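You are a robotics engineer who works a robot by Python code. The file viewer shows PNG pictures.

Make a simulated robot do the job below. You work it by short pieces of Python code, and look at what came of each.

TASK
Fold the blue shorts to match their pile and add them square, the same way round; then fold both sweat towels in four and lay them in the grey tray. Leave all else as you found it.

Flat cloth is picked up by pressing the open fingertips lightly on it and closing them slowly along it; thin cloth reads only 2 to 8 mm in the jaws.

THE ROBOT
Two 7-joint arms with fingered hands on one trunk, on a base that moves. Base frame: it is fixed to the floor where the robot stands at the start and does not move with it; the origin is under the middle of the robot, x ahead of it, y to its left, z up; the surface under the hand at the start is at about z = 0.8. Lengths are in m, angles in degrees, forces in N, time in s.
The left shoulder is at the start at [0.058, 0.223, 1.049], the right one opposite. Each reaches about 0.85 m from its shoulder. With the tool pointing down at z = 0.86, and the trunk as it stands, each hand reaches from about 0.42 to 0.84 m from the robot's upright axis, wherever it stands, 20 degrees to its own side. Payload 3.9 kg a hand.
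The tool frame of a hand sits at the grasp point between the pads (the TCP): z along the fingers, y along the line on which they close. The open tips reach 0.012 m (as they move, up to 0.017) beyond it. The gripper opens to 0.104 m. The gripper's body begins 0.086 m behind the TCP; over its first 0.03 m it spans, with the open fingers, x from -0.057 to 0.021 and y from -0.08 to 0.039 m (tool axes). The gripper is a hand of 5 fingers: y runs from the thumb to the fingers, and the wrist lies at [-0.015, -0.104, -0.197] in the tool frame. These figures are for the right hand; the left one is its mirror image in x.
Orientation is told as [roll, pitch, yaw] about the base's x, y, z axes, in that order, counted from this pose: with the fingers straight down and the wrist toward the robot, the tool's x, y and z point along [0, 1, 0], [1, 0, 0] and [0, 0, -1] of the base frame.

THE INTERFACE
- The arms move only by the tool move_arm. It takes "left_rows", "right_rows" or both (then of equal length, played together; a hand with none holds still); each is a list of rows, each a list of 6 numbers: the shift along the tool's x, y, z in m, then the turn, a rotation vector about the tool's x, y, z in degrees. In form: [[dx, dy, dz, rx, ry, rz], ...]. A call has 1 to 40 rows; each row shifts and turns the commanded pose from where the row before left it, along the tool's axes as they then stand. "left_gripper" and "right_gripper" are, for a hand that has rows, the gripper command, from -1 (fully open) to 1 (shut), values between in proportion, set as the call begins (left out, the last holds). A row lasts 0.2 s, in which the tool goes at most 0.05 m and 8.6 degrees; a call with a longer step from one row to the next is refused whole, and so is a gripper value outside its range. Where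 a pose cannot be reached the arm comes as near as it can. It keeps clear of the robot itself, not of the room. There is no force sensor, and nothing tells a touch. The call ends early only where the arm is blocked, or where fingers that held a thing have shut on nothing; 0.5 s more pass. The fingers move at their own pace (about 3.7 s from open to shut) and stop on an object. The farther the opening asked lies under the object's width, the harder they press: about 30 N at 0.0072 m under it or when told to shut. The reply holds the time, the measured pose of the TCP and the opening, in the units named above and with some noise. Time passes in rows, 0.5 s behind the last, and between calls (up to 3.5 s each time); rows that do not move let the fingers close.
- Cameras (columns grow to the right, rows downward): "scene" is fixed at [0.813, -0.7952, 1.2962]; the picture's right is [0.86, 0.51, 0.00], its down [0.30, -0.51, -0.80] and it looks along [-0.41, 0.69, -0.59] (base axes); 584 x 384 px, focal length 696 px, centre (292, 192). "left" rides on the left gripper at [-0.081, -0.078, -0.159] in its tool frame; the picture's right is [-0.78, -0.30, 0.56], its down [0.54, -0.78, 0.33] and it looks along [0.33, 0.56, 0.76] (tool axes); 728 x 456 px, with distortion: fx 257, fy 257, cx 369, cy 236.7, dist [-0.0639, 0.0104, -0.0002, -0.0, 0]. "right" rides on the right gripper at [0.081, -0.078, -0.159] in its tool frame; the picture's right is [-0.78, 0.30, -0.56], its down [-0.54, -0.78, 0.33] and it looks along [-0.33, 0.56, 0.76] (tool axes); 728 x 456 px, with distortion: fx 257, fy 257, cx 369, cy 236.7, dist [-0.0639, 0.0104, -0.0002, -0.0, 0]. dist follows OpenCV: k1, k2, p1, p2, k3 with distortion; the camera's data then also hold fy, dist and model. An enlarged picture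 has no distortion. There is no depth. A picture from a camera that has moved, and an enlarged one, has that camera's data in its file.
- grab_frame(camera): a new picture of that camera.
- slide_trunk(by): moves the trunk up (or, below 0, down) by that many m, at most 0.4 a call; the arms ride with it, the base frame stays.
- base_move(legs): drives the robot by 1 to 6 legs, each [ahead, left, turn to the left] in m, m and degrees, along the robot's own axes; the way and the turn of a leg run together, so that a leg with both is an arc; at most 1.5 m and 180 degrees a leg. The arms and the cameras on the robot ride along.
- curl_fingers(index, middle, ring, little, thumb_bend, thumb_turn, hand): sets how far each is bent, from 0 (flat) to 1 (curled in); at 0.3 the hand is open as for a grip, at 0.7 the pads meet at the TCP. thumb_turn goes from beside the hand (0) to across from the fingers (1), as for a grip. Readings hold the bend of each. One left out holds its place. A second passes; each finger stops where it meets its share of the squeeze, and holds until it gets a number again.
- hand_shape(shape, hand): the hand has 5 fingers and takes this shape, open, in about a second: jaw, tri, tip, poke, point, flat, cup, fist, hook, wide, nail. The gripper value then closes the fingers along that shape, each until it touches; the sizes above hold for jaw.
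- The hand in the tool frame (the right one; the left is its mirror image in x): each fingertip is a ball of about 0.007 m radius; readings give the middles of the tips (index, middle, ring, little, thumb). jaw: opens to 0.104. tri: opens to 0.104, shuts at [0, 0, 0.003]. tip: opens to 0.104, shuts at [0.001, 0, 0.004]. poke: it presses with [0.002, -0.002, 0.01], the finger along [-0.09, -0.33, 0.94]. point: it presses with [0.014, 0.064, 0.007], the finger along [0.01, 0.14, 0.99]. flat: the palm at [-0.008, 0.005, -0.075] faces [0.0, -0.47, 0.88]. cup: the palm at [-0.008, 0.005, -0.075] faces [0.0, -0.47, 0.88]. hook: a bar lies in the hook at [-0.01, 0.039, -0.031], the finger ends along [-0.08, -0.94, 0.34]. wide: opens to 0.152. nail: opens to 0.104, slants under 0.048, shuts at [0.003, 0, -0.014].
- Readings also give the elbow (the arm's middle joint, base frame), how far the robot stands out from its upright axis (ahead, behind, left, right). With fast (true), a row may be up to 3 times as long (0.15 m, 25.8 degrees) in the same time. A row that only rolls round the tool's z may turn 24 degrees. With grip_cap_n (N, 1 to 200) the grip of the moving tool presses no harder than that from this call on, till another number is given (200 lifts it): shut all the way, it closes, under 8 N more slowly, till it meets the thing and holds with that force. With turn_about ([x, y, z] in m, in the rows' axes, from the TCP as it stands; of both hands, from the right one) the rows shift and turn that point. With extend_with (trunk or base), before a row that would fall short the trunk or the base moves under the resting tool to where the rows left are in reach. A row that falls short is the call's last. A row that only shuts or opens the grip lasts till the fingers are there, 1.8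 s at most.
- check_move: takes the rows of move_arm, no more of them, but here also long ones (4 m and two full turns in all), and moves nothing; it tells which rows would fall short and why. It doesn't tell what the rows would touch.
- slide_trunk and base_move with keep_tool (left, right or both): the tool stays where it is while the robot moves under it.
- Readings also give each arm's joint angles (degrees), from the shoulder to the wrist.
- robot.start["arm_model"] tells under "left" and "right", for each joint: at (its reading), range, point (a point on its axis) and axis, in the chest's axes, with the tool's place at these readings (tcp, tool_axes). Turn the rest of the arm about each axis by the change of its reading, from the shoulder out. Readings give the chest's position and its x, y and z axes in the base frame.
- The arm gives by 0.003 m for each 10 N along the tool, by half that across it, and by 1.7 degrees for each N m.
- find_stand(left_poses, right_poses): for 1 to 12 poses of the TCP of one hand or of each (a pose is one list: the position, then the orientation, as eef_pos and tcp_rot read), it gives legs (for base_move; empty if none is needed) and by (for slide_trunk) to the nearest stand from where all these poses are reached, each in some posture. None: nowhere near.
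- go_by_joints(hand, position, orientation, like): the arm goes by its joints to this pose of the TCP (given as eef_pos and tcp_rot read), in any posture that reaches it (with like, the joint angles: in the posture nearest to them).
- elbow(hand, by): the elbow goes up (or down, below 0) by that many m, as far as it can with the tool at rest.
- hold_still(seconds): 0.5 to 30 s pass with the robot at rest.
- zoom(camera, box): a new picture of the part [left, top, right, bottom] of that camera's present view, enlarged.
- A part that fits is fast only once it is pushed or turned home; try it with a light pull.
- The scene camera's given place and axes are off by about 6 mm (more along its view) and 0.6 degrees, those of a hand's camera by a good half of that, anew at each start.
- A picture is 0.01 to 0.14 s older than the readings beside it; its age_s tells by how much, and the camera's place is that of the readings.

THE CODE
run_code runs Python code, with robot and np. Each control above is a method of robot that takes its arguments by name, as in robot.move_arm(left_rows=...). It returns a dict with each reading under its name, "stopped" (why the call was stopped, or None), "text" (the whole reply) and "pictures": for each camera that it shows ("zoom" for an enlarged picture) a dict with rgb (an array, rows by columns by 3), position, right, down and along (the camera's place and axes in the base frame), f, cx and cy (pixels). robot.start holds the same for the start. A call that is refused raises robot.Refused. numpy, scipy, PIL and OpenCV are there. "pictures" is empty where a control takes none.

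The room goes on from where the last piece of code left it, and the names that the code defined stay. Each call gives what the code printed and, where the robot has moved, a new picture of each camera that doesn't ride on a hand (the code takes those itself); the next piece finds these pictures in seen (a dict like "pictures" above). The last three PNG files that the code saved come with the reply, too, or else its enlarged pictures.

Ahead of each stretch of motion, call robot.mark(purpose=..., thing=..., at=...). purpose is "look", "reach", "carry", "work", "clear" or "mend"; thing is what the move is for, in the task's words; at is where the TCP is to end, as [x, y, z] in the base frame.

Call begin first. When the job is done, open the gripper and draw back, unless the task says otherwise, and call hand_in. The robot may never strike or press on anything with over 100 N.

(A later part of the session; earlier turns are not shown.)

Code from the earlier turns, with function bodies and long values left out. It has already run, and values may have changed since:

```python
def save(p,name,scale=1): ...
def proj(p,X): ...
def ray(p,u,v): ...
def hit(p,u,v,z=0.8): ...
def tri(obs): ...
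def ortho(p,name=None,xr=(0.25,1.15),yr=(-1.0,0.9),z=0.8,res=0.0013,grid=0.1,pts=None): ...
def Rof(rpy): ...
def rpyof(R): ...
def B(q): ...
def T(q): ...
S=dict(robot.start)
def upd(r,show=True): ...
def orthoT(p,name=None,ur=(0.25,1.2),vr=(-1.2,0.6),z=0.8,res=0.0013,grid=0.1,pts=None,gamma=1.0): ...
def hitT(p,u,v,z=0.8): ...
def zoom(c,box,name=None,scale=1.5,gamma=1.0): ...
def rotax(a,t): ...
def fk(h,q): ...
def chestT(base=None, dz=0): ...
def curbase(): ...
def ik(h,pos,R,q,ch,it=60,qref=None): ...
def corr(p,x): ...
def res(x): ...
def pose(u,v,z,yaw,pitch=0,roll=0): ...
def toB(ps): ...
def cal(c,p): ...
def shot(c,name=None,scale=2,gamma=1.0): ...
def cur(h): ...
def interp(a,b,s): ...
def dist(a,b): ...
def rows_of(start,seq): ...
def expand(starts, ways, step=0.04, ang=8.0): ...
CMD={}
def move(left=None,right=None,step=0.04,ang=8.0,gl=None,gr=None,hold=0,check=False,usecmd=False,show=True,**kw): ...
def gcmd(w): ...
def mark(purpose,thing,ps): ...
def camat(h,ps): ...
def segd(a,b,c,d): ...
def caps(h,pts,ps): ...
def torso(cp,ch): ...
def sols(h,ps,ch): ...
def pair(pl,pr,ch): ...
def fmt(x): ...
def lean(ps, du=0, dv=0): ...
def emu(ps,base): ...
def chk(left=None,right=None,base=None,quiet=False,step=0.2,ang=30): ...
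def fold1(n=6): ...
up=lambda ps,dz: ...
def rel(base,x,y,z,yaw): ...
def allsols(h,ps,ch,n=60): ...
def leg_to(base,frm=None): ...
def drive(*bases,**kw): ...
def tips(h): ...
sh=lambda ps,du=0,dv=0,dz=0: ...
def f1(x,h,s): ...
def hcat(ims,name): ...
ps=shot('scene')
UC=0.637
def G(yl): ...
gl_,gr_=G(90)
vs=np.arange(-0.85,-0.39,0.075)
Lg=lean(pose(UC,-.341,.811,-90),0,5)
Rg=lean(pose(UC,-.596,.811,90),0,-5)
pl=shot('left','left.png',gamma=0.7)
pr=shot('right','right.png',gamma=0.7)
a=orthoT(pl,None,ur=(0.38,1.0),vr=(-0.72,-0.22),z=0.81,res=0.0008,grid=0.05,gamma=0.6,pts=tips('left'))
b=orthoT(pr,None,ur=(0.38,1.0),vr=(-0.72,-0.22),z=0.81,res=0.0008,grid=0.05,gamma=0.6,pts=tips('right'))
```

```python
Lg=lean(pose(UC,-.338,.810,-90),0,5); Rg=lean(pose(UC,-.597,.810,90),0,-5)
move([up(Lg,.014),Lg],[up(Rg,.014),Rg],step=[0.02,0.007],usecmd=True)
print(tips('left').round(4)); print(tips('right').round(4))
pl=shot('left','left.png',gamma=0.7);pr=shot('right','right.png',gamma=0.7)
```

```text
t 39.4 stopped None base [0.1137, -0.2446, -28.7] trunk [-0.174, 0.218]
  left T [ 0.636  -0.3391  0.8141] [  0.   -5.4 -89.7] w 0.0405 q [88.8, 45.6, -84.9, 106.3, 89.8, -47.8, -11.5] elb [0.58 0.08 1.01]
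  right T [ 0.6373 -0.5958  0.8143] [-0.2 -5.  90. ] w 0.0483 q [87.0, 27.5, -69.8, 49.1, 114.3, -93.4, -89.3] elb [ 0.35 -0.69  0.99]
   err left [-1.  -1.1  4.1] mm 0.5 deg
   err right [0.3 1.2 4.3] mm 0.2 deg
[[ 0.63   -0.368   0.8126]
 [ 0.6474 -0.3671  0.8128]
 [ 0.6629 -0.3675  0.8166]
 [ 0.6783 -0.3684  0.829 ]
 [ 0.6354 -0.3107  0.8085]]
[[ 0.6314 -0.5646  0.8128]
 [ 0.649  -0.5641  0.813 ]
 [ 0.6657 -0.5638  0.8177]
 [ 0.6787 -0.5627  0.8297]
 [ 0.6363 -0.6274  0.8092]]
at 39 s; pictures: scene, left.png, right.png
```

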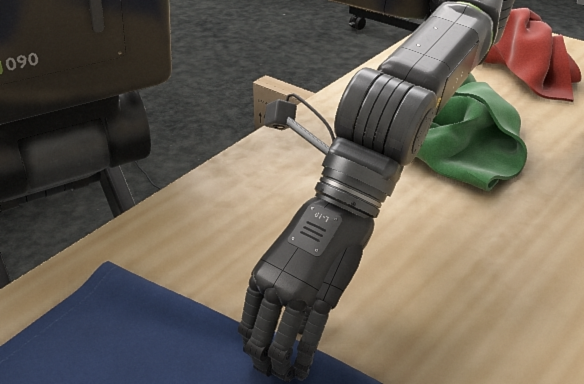

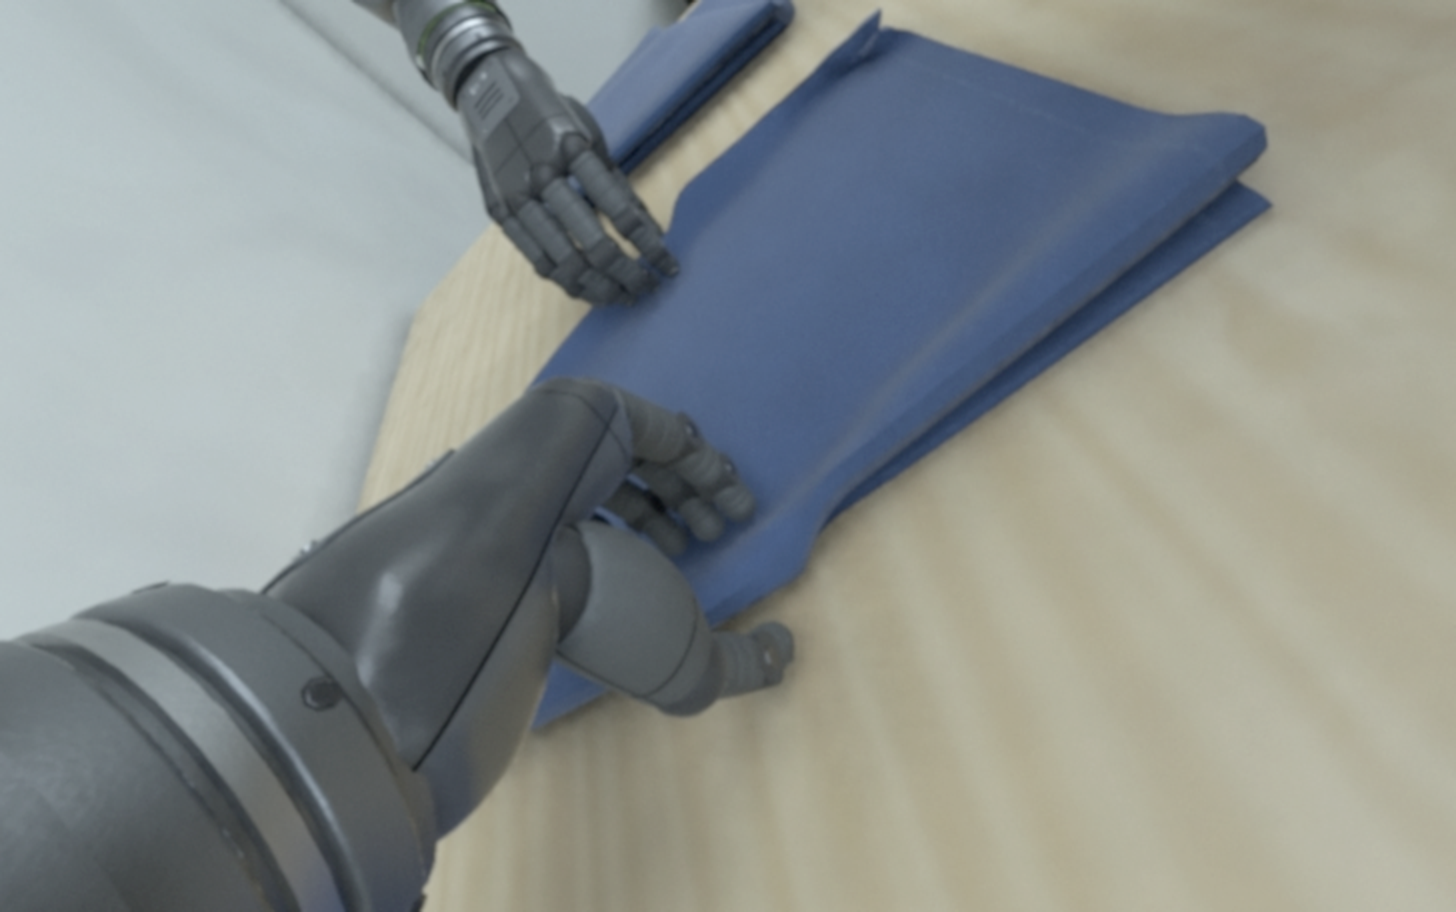

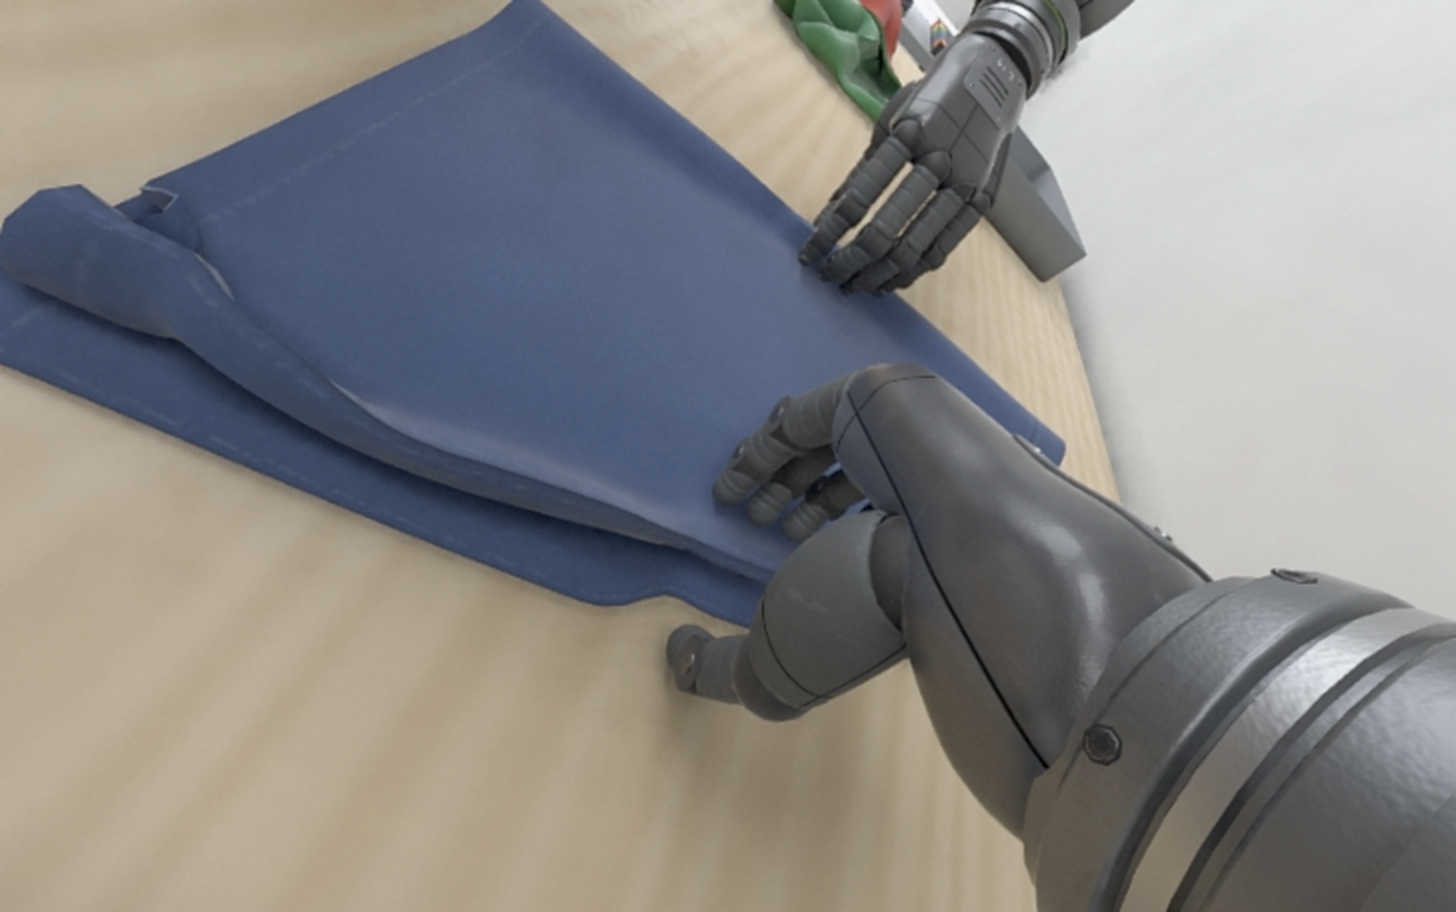

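```python
mark('work','blue shorts',sh(Rg,0,.018))
move([sh(Lg,0,-.015,.0005)],[sh(Rg,0,.018,.0005)],step=0.00226,gl=1,gr=1,usecmd=True,hold=3)
print(tips('left').round(4)); print(tips('right').round(4)); print(S['left_bend'],S['right_bend'])
pr=shot('right','right.png',gamma=0.7)
zl=zoom('left',[300,220,470,370],'z2.png',1.5,0.6); zr=zoom('right',[270,200,450,370],'z3.png',1.5,0.6)
```

```text
t 42.1 stopped None base [0.1137, -0.2446, -28.8] trunk [-0.174, 0.218]
  left T [ 0.6362 -0.355   0.8136] [ -0.1  -5.7 -89.7] w 0.0 q [88.8, 43.0, -84.8, 104.5, 89.0, -47.6, -10.5] elb [0.59 0.07 1.  ]
  right T [ 0.6376 -0.5775  0.8174] [-0.3 -5.4 90.1] w 0.0 q [86.5, 27.5, -69.3, 52.5, 114.3, -92.0, -86.5] elb [ 0.35 -0.69  0.99]
   err left [-0.8 -2.   3.1] mm 0.8 deg
   err right [0.6 1.5 6.9] mm 0.5 deg
[[ 0.6295 -0.359   0.8094]
 [ 0.6474 -0.3614  0.8111]
 [ 0.665  -0.3547  0.814 ]
 [ 0.6799 -0.355   0.8254]
 [ 0.6353 -0.3445  0.8106]]
[[ 0.6319 -0.575   0.8139]
 [ 0.6501 -0.5753  0.816 ]
 [ 0.6656 -0.578   0.8162]
 [ 0.6797 -0.5765  0.8296]
 [ 0.637  -0.5867  0.8138]]
[0.71, 0.71, 0.72, 0.72, 0.66, 1.0] [0.7, 0.72, 0.71, 0.72, 0.67, 1.0]
at 42 s; pictures: scene, right.png, z2.png, z3.png
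```

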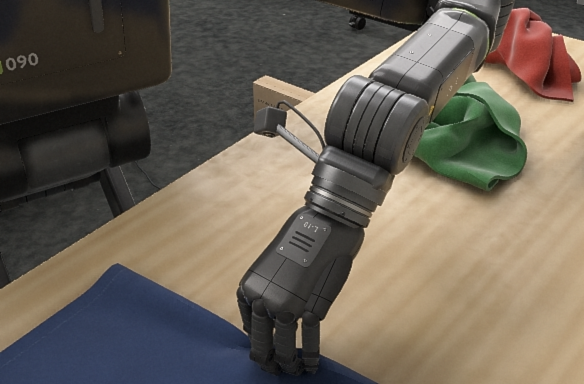

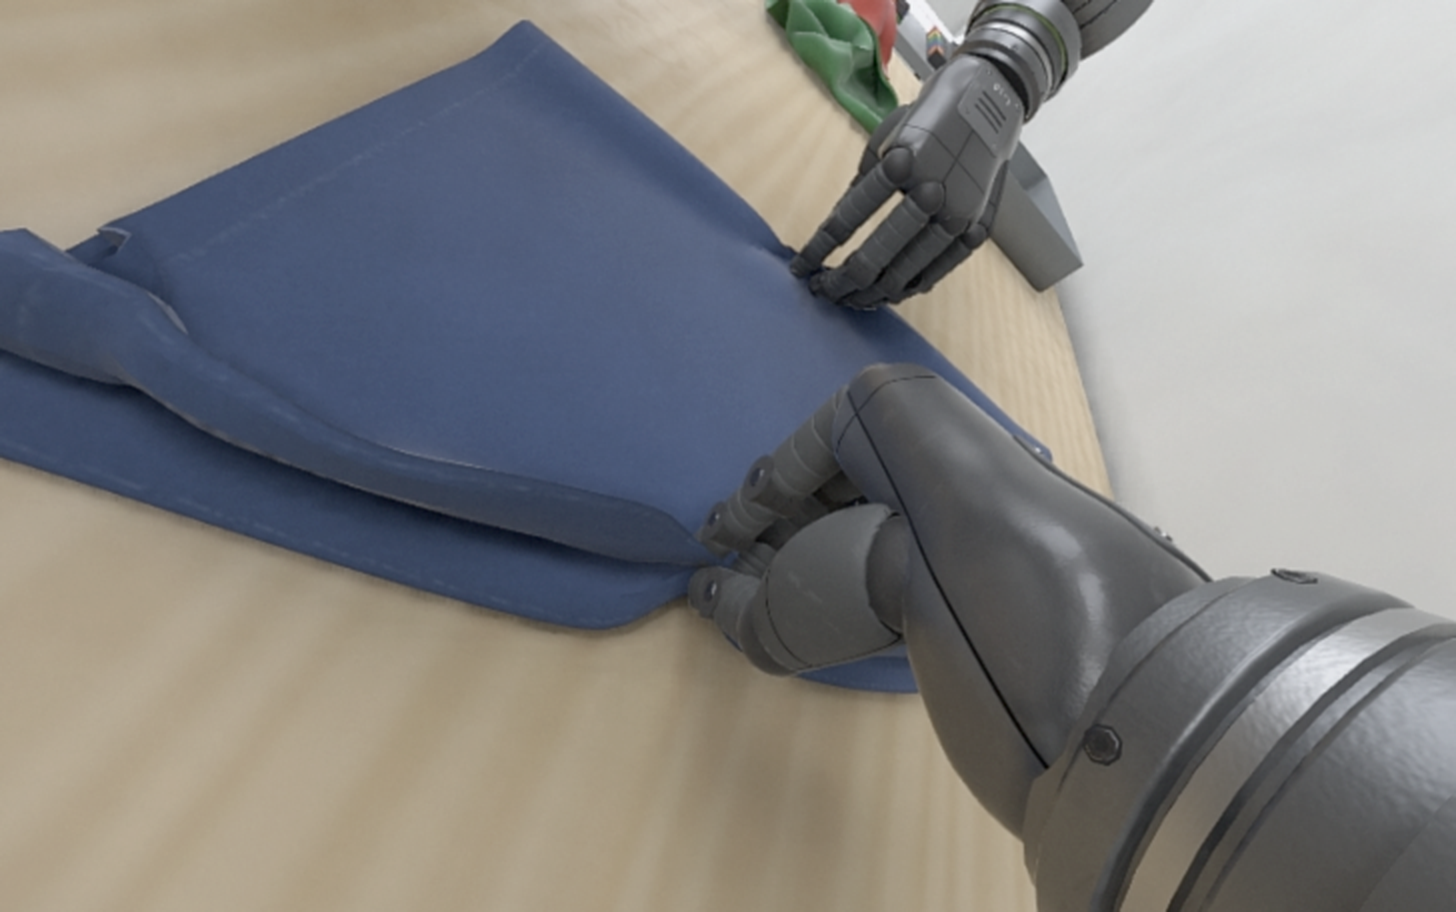

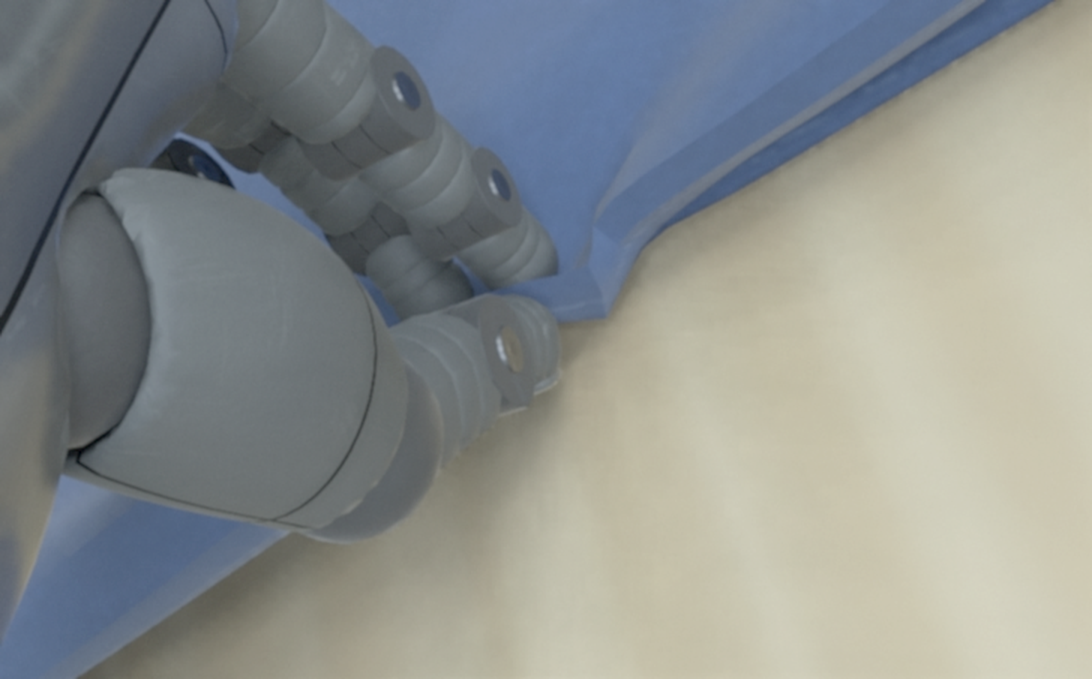

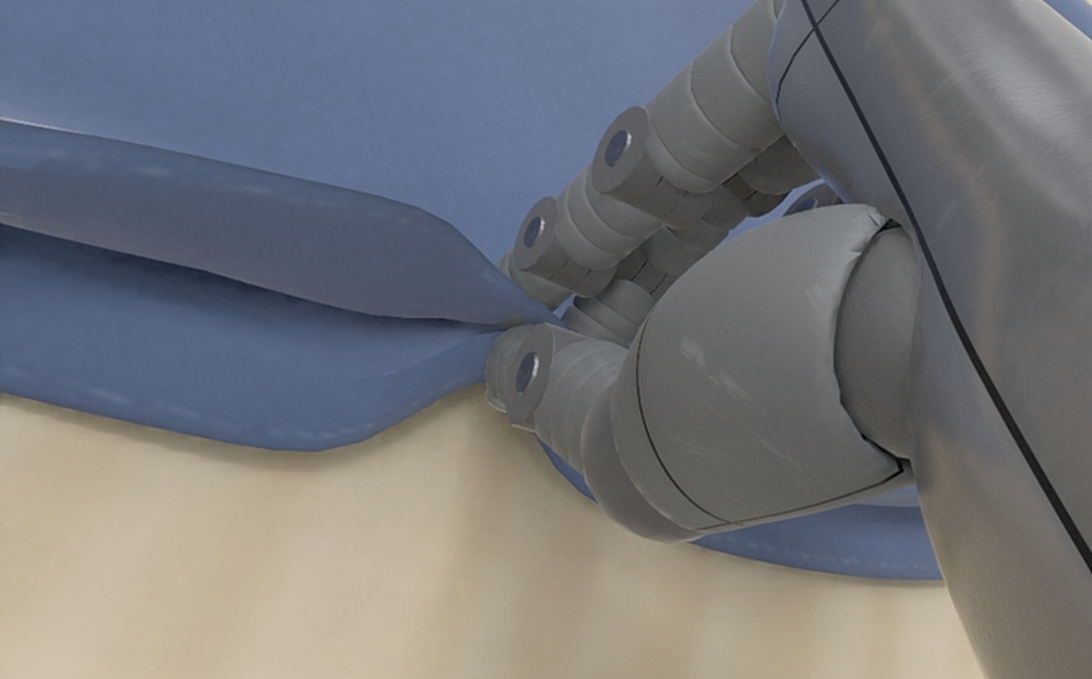

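```python
L0=CMD['left'];R0_=CMD['right']
move([up(L0,.015),up(L0,.055)],[up(R0_,.015),up(R0_,.055)],step=[0.005,0.014],usecmd=True)
print(S['left_fingertips'],S['right_fingertips'])
pl=shot('left','left.png',gamma=0.7);pr=shot('right','right.png',gamma=0.7)
zr=zoom('right',[270,200,450,370],'z3.png',1.5,0.6)
```

```text
t 44.0 stopped None base [0.1137, -0.2446, -28.7] trunk [-0.174, 0.218]
  left T [ 0.6367 -0.3549  0.8658] [ -0.2  -5.4 -89.7] w 0.0 q [93.5, 43.1, -81.2, 105.5, 92.8, -53.4, -8.7] elb [0.59 0.06 1.03]
  right T [ 0.6371 -0.5784  0.8664] [-0.1 -5.2 90.1] w 0.0 q [90.4, 27.9, -67.1, 54.2, 114.7, -95.8, -82.0] elb [ 0.35 -0.69  1.01]
   err left [-0.3 -1.9  0.3] mm 0.5 deg
   err right [0.1 0.6 0.9] mm 0.2 deg
[[-0.0071, 0.0026, 0.0039], [0.0083, 0.004, 0.0048], [0.0289, -0.0007, 0.0002], [0.0437, 0.0014, -0.0118], [-0.0022, -0.01, 0.003]] [[0.0069, 0.0022, 0.004], [-0.013, 0.0013, 0.0022], [-0.028, -0.0007, 0.0013], [-0.0421, 0.002, -0.0118], [-0.0003, -0.0078, 0.0018]]
at 44 s; pictures: scene, left.png, right.png, z3.png
```

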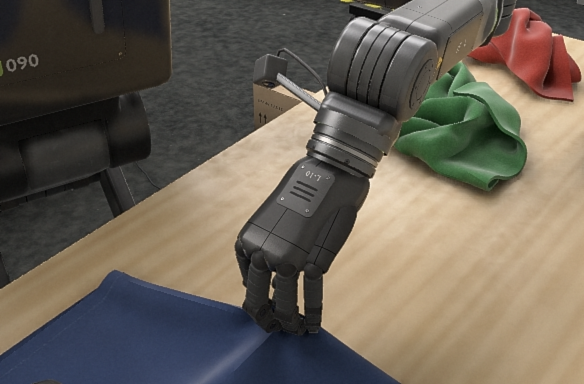

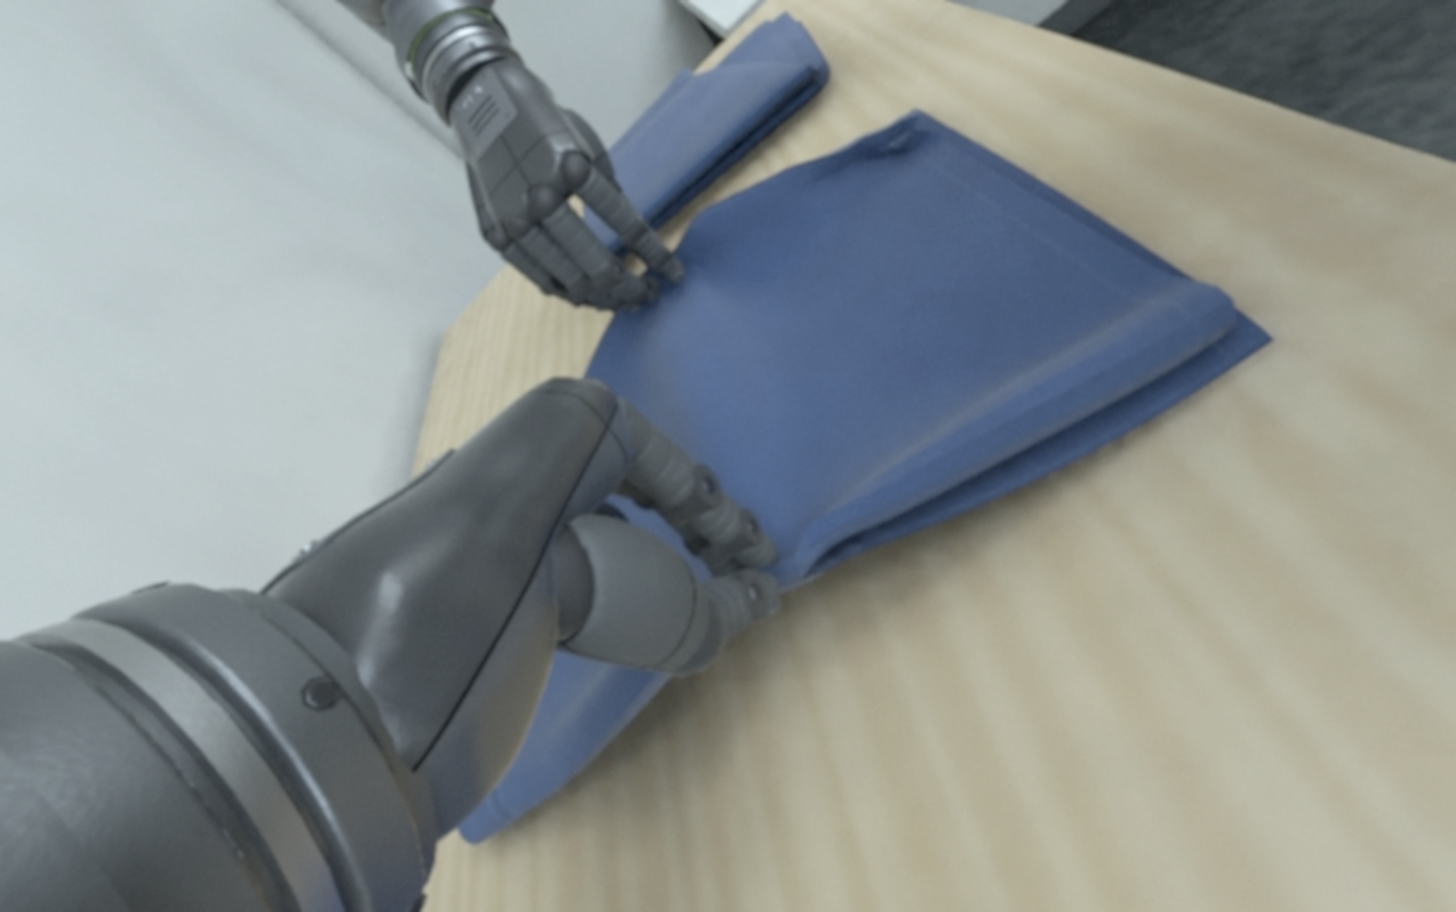

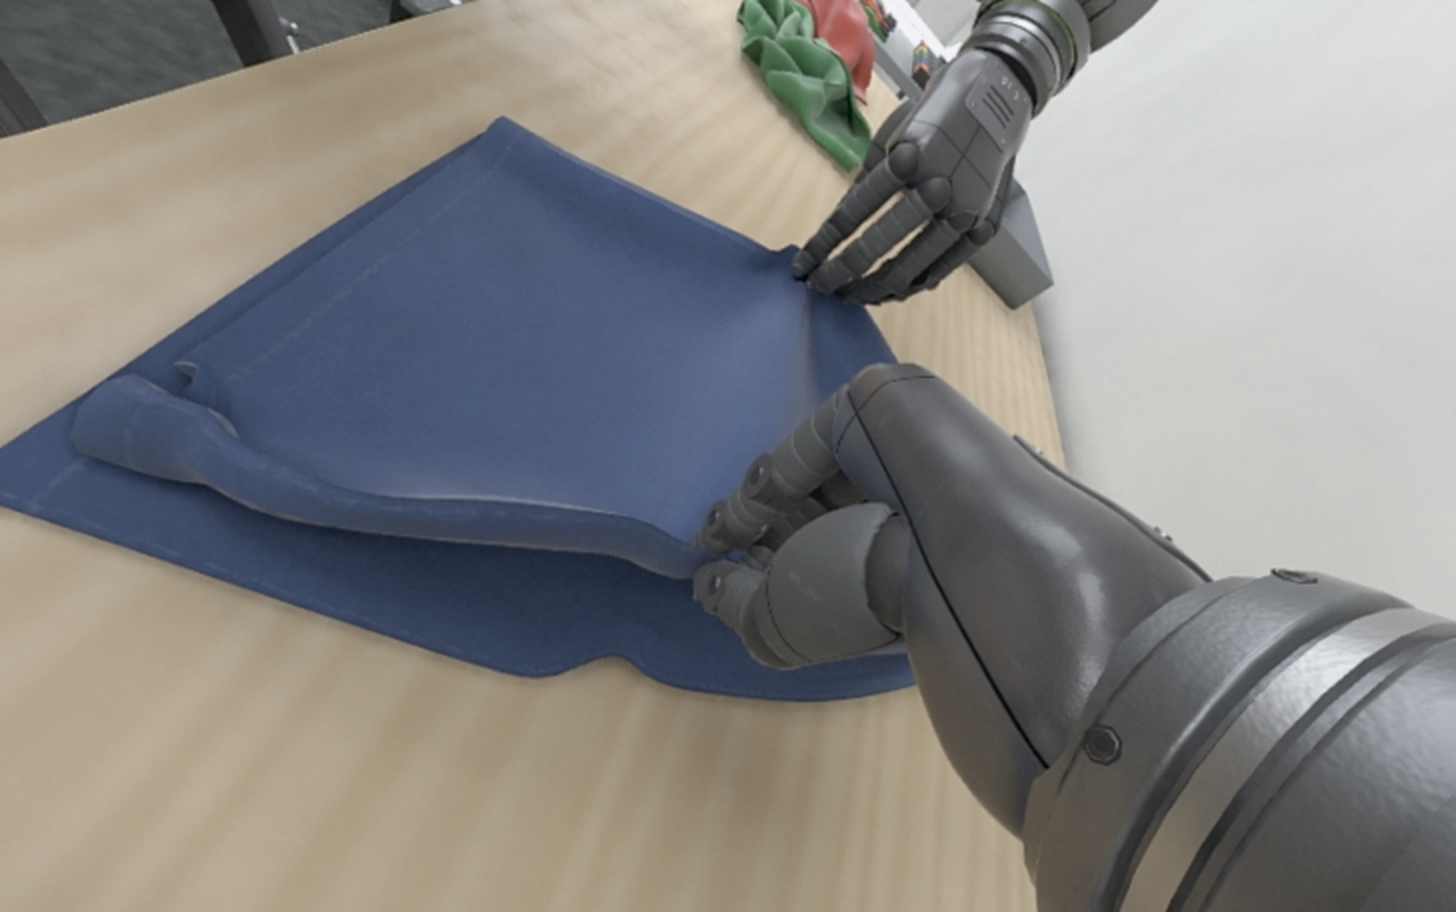

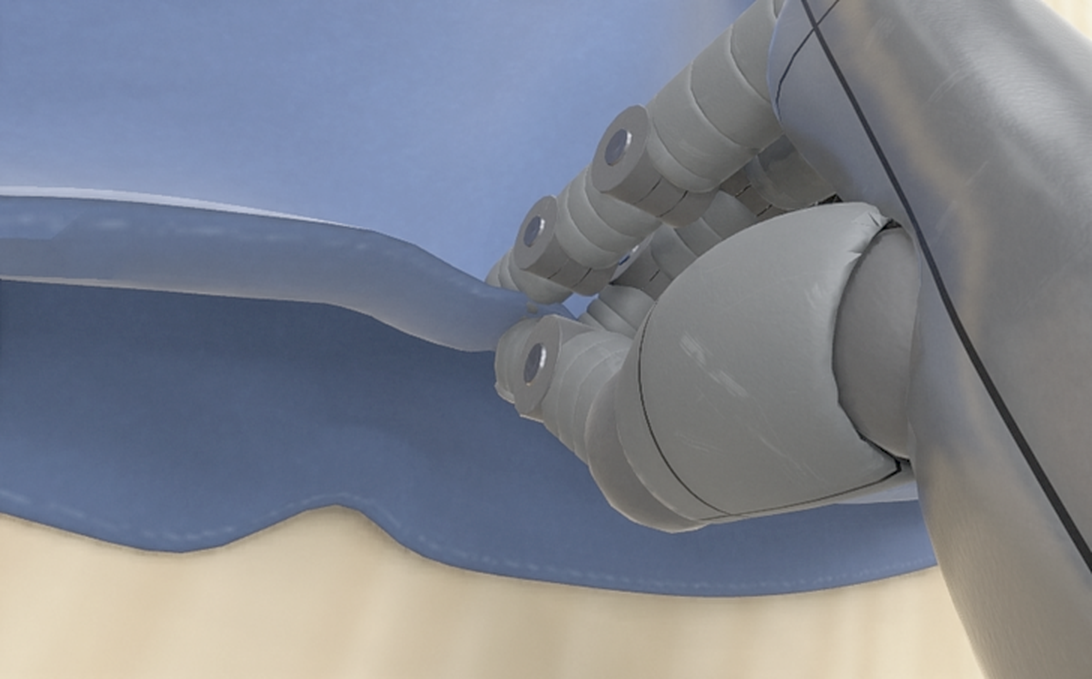

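```python
mark('mend','blue shorts',sh(R0_,0,-.005,.012))
move([up(L0,.012)],[sh(R0_,0,-.005,.012)],step=0.015,usecmd=True,show=False)
Rg=lean(pose(.640,-.578,.812,90),0,-4)
move(right=[sh(R0_,0,-.005,.018),up(Rg,.028)],step=[0.002,0.002],gr=gcmd(.062),usecmd=True)
print(tips('right').round(4))
pr=shot('right','right.png',gamma=0.7)
orthoT(pr,'o.png',ur=(0.40,0.8),vr=(-0.70,-0.40),z=0.806,res=0.0004,grid=0.02,gamma=0.6,pts=tips('right'))
zr=zoom('right',[240,200,450,370],'z3.png',1.5,0.6)
```

```text
t 47.7 stopped None base [0.1137, -0.2446, -28.7] trunk [-0.174, 0.218]
  left T [ 0.6362 -0.3548  0.8222] [ -0.2  -5.4 -89.7] w 0.0 q [90.3, 43.2, -84.7, 105.2, 89.7, -48.7, -9.7] elb [0.59 0.07 1.01]
  right T [ 0.6407 -0.5779  0.8405] [-0.2 -4.1 90.1] w 0.062 q [89.2, 27.5, -69.2, 53.7, 114.0, -93.4, -83.7] elb [ 0.35 -0.69  1.  ]
   err right [0.7 0.1 0.5] mm 0.2 deg
[[ 0.6348 -0.5399  0.8395]
 [ 0.6513 -0.5391  0.8392]
 [ 0.669  -0.5387  0.8439]
 [ 0.6838 -0.5377  0.855 ]
 [ 0.6409 -0.6172  0.8349]]
at 48 s; pictures: scene, right.png, o.png, z3.png
```

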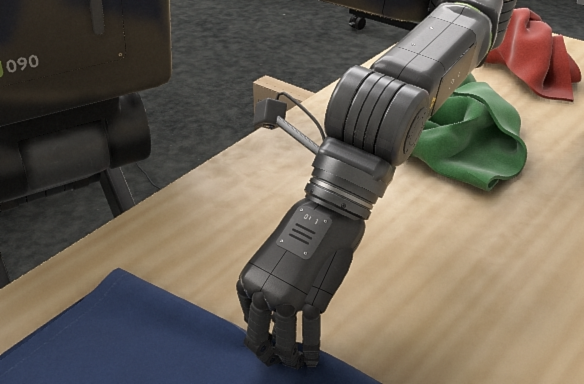

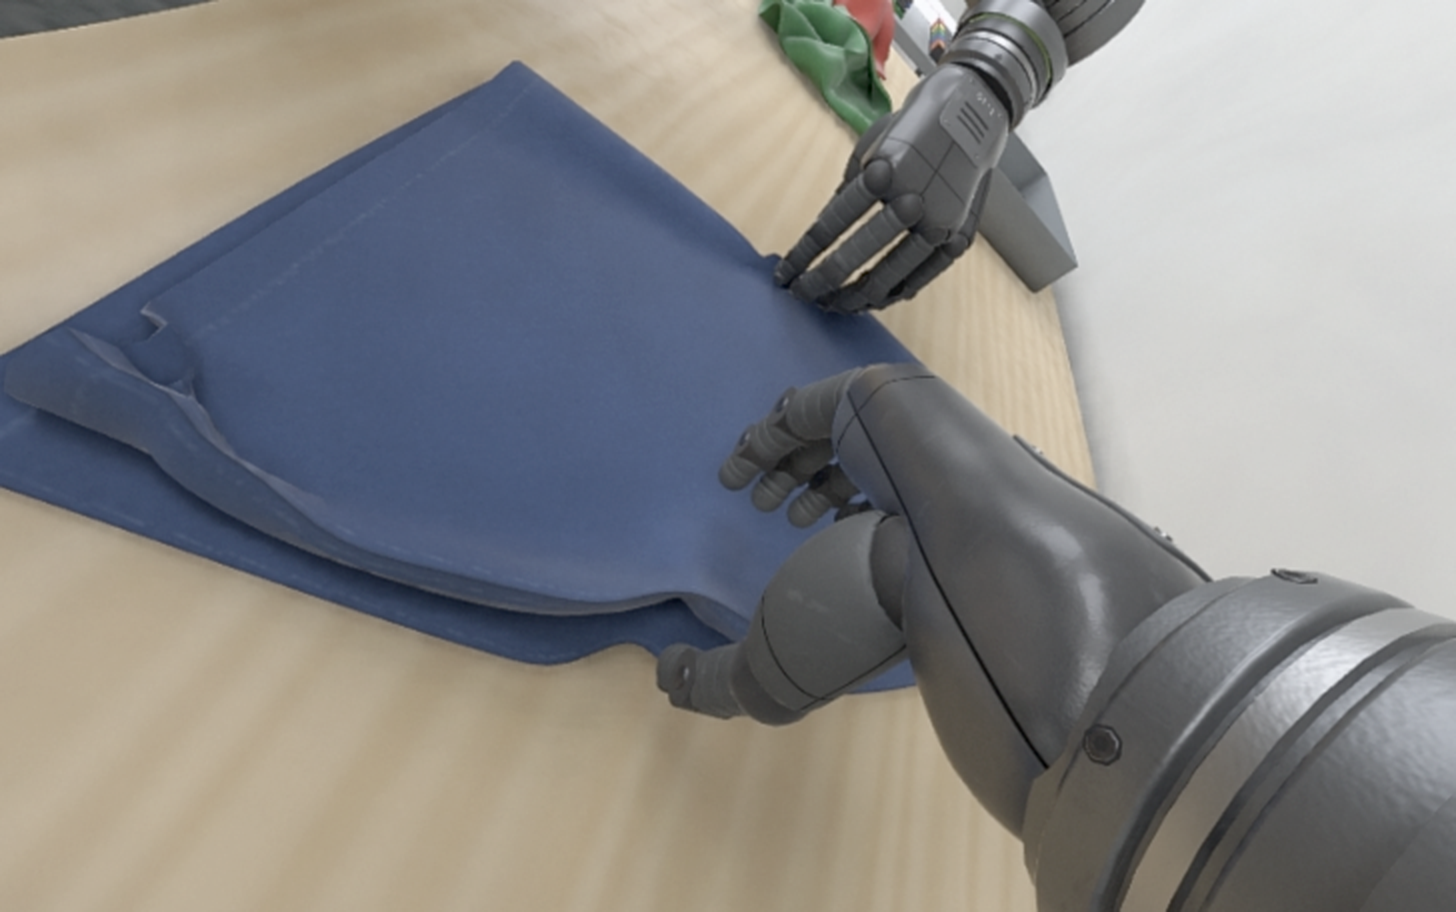

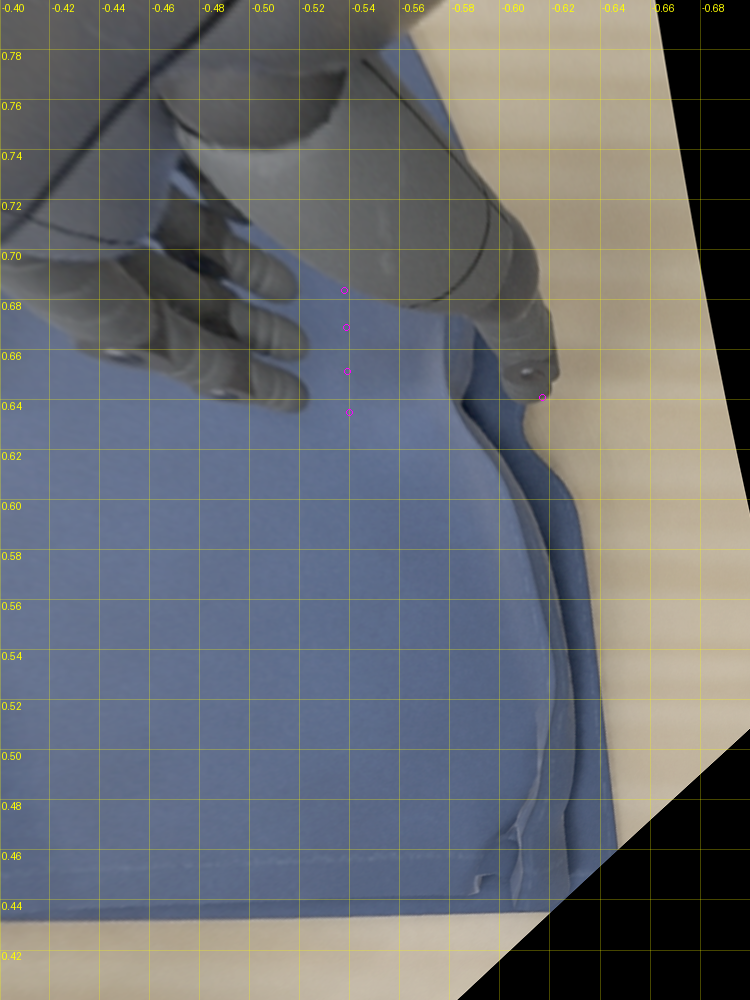

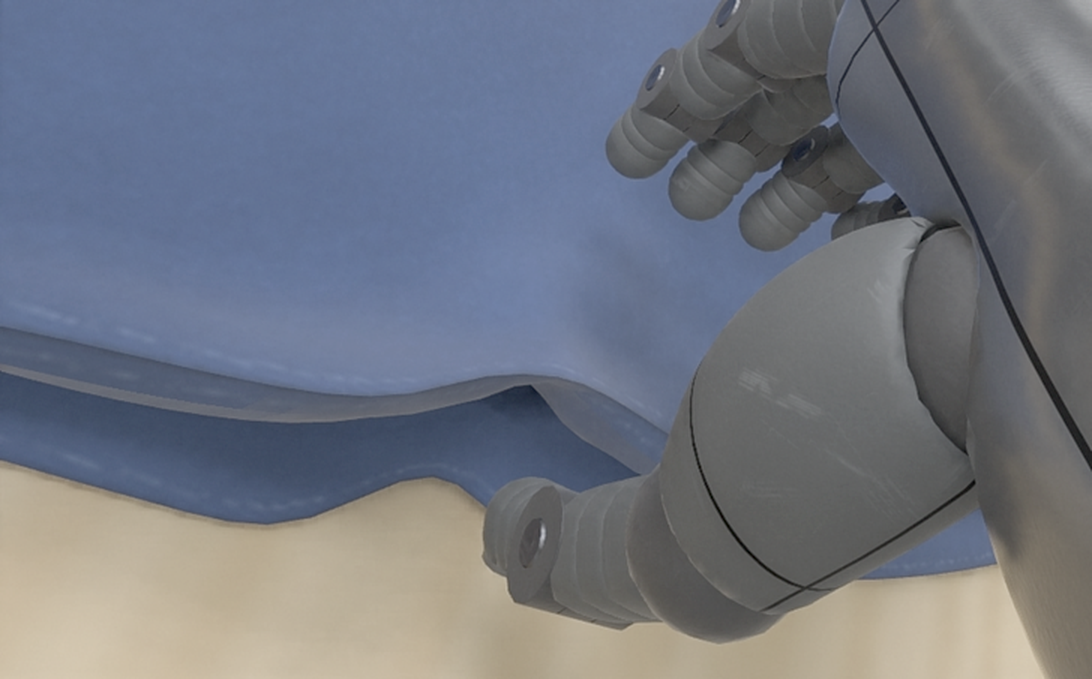

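```python
Rg=lean(pose(.642,-.581,.8115,90),0,-2.5)
move(right=[up(Rg,.012),Rg],step=[0.015,0.006],usecmd=True)
print(tips('right').round(4))
w1=lean(pose(.642,-.5655,.8118,90),0,-4); w2=lean(pose(.642,-.551,.8125,90),0,-8)
move(right=[w1,w2],step=0.0027,gr=1,usecmd=True,hold=2)
print(tips('right').round(4)); print(S['right_bend'])
pr=shot('right','right.png',gamma=0.7)
zr=zoom('right',[270,200,450,370],'z3.png',1.5,0.6)
zl=zoom('left',[230,80,420,200],'z2.png',1.5,0.6)
```

```text
t 49.0 stopped None base [0.1137, -0.2446, -28.8] trunk [-0.174, 0.218]
  left T [ 0.6361 -0.3547  0.8222] [ -0.2  -5.4 -89.7] w 0.0 q [90.3, 43.2, -84.7, 105.2, 89.7, -48.7, -9.7] elb [0.59 0.07 1.01]
  right T [ 0.6423 -0.5804  0.8135] [ 0.  -2.8 90.1] w 0.0617 q [87.2, 26.7, -69.6, 52.4, 111.9, -92.0, -85.7] elb [ 0.35 -0.69  0.99]
   err right [0.3 0.6 2. ] mm 0.3 deg
[[ 0.6364 -0.5425  0.8117]
 [ 0.6529 -0.5416  0.8113]
 [ 0.6706 -0.5411  0.8159]
 [ 0.6854 -0.5399  0.8269]
 [ 0.6424 -0.6198  0.8088]]
t 52.3 stopped None base [0.1137, -0.2447, -28.8] trunk [-0.174, 0.218]
  left T [ 0.636  -0.3548  0.8222] [ -0.2  -5.4 -89.7] w 0.0 q [90.2, 43.2, -84.7, 105.1, 89.7, -48.6, -9.8] elb [0.59 0.07 1.01]
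  right T [ 0.6424 -0.5506  0.8162] [-0.2 -8.2 90.3] w 0.0005 q [85.6, 26.2, -68.9, 54.0, 116.2, -90.2, -84.7] elb [ 0.35 -0.68  0.98]
   err right [0.4 0.4 3.7] mm 0.4 deg
[[ 0.6382 -0.5436  0.8124]
 [ 0.6525 -0.5432  0.8115]
 [ 0.6703 -0.5483  0.8163]
 [ 0.6854 -0.5503  0.8284]
 [ 0.6411 -0.5635  0.8113]]
[0.69, 0.7, 0.71, 0.72, 0.66, 1.0]
at 53 s; pictures: scene, right.png, z3.png, z2.png
```

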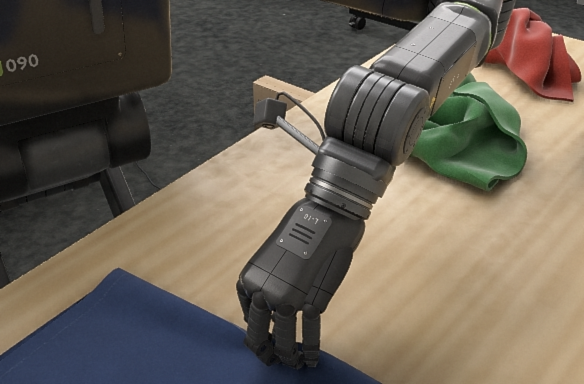

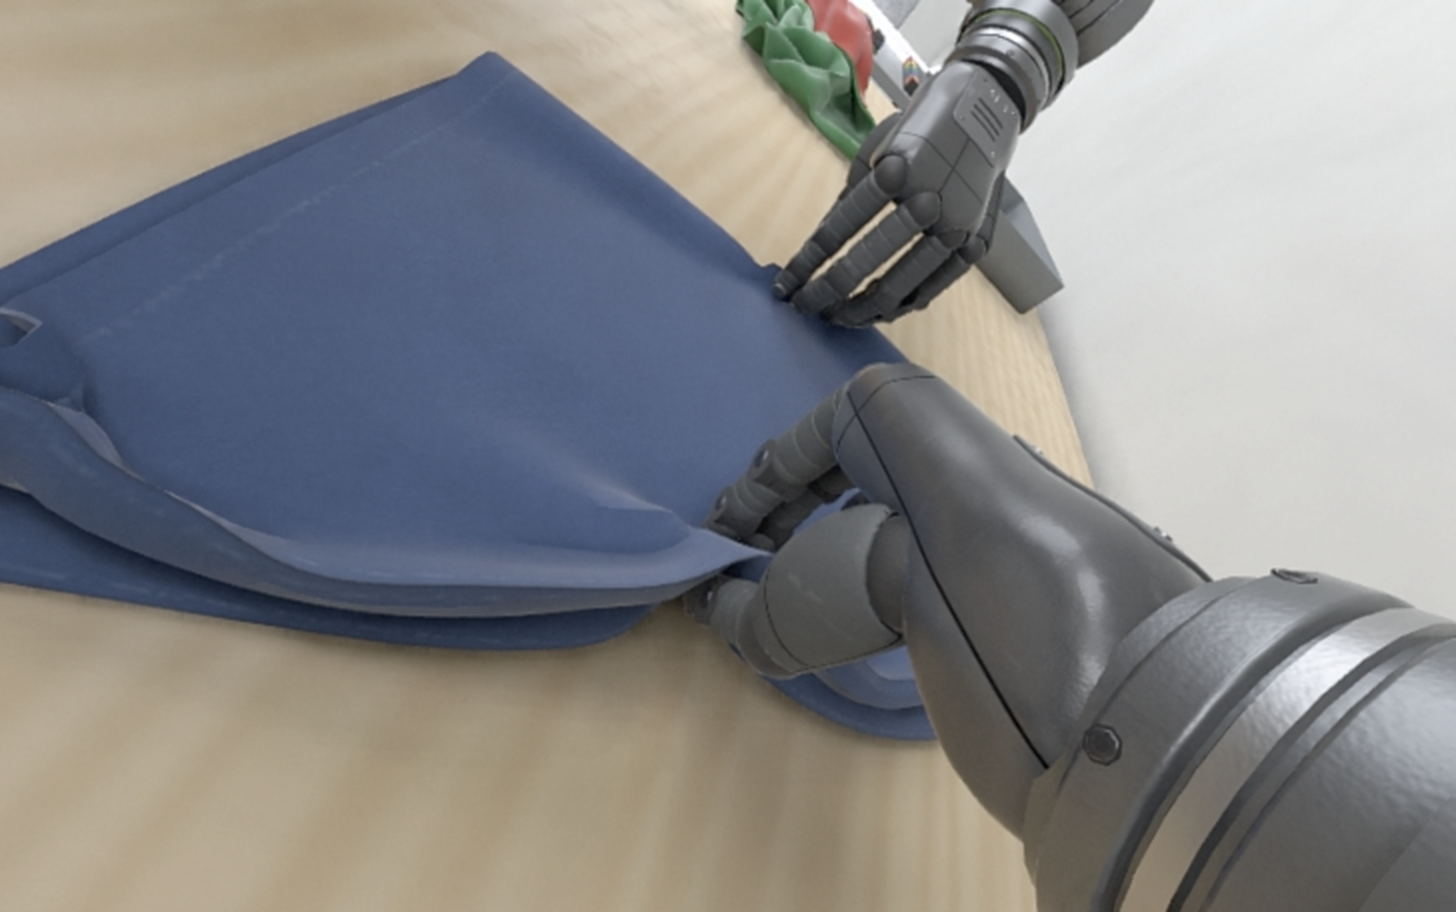

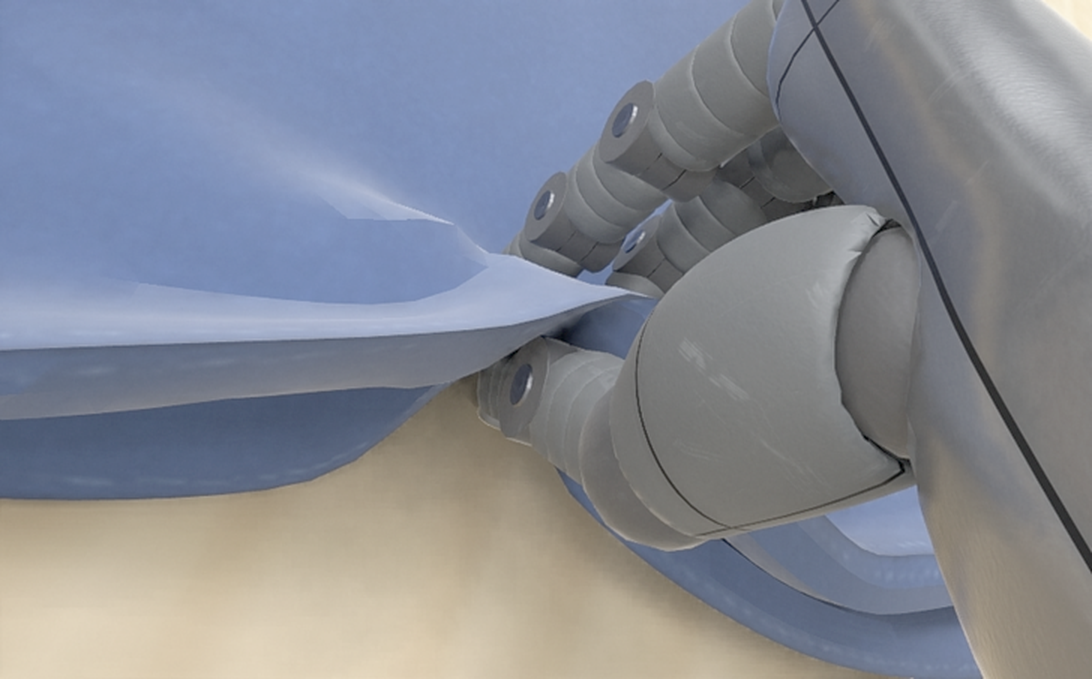

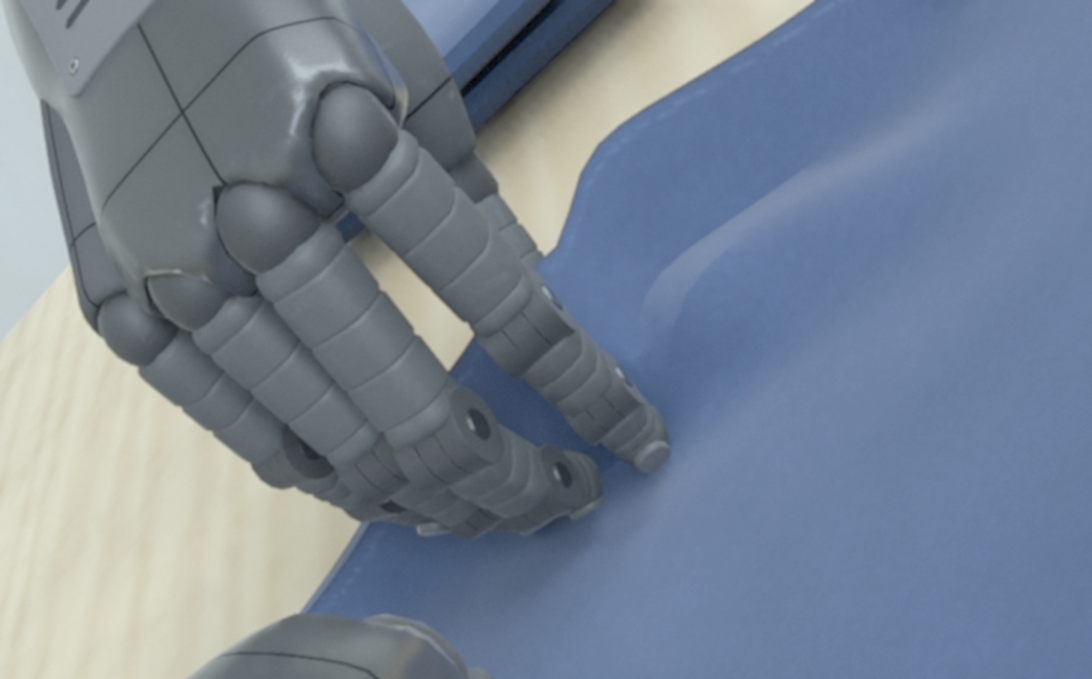

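```python
L0=CMD['left'];R0_=CMD['right']
mark('carry','blue shorts',pose(.49,-.775,.845,0))
move([up(L0,.008),up(L0,.048)],[up(R0_,.018),up(R0_,.058)],step=[0.005,0.014],usecmd=True)
print(S['left_fingertips'],S['right_fingertips'])
pl=shot('left','left.png',gamma=0.7);pr=shot('right','right.png',gamma=0.7)
zr=zoom('right',[270,200,450,370],'z3.png',1.5,0.6)
```

```text
t 54.9 stopped None base [0.1137, -0.2446, -28.7] trunk [-0.174, 0.218]
  left T [ 0.6367 -0.3548  0.8703] [ -0.2  -5.4 -89.7] w 0.0 q [94.4, 43.2, -81.4, 105.6, 93.4, -53.8, -8.4] elb [0.59 0.06 1.03]
  right T [ 0.6422 -0.5504  0.8713] [ 0.1 -8.1 90.2] w 0.0 q [90.0, 26.4, -66.5, 55.4, 116.8, -94.2, -79.7] elb [ 0.36 -0.69  1.01]
   err left [-0.3 -1.8 -0.2] mm 0.5 deg
   err right [0.2 0.6 0.8] mm 0.3 deg
[[-0.0071, 0.0026, 0.0039], [0.0083, 0.004, 0.0048], [0.0289, -0.0007, 0.0002], [0.0437, 0.0014, -0.0118], [-0.0022, -0.01, 0.003]] [[0.0073, 0.0069, 0.0056], [-0.0096, 0.0046, 0.0046], [-0.0274, 0.0009, 0.0008], [-0.0435, 0.0011, -0.0123], [0.0012, -0.0126, 0.004]]
at 55 s; pictures: scene, left.png, right.png, z3.png
```

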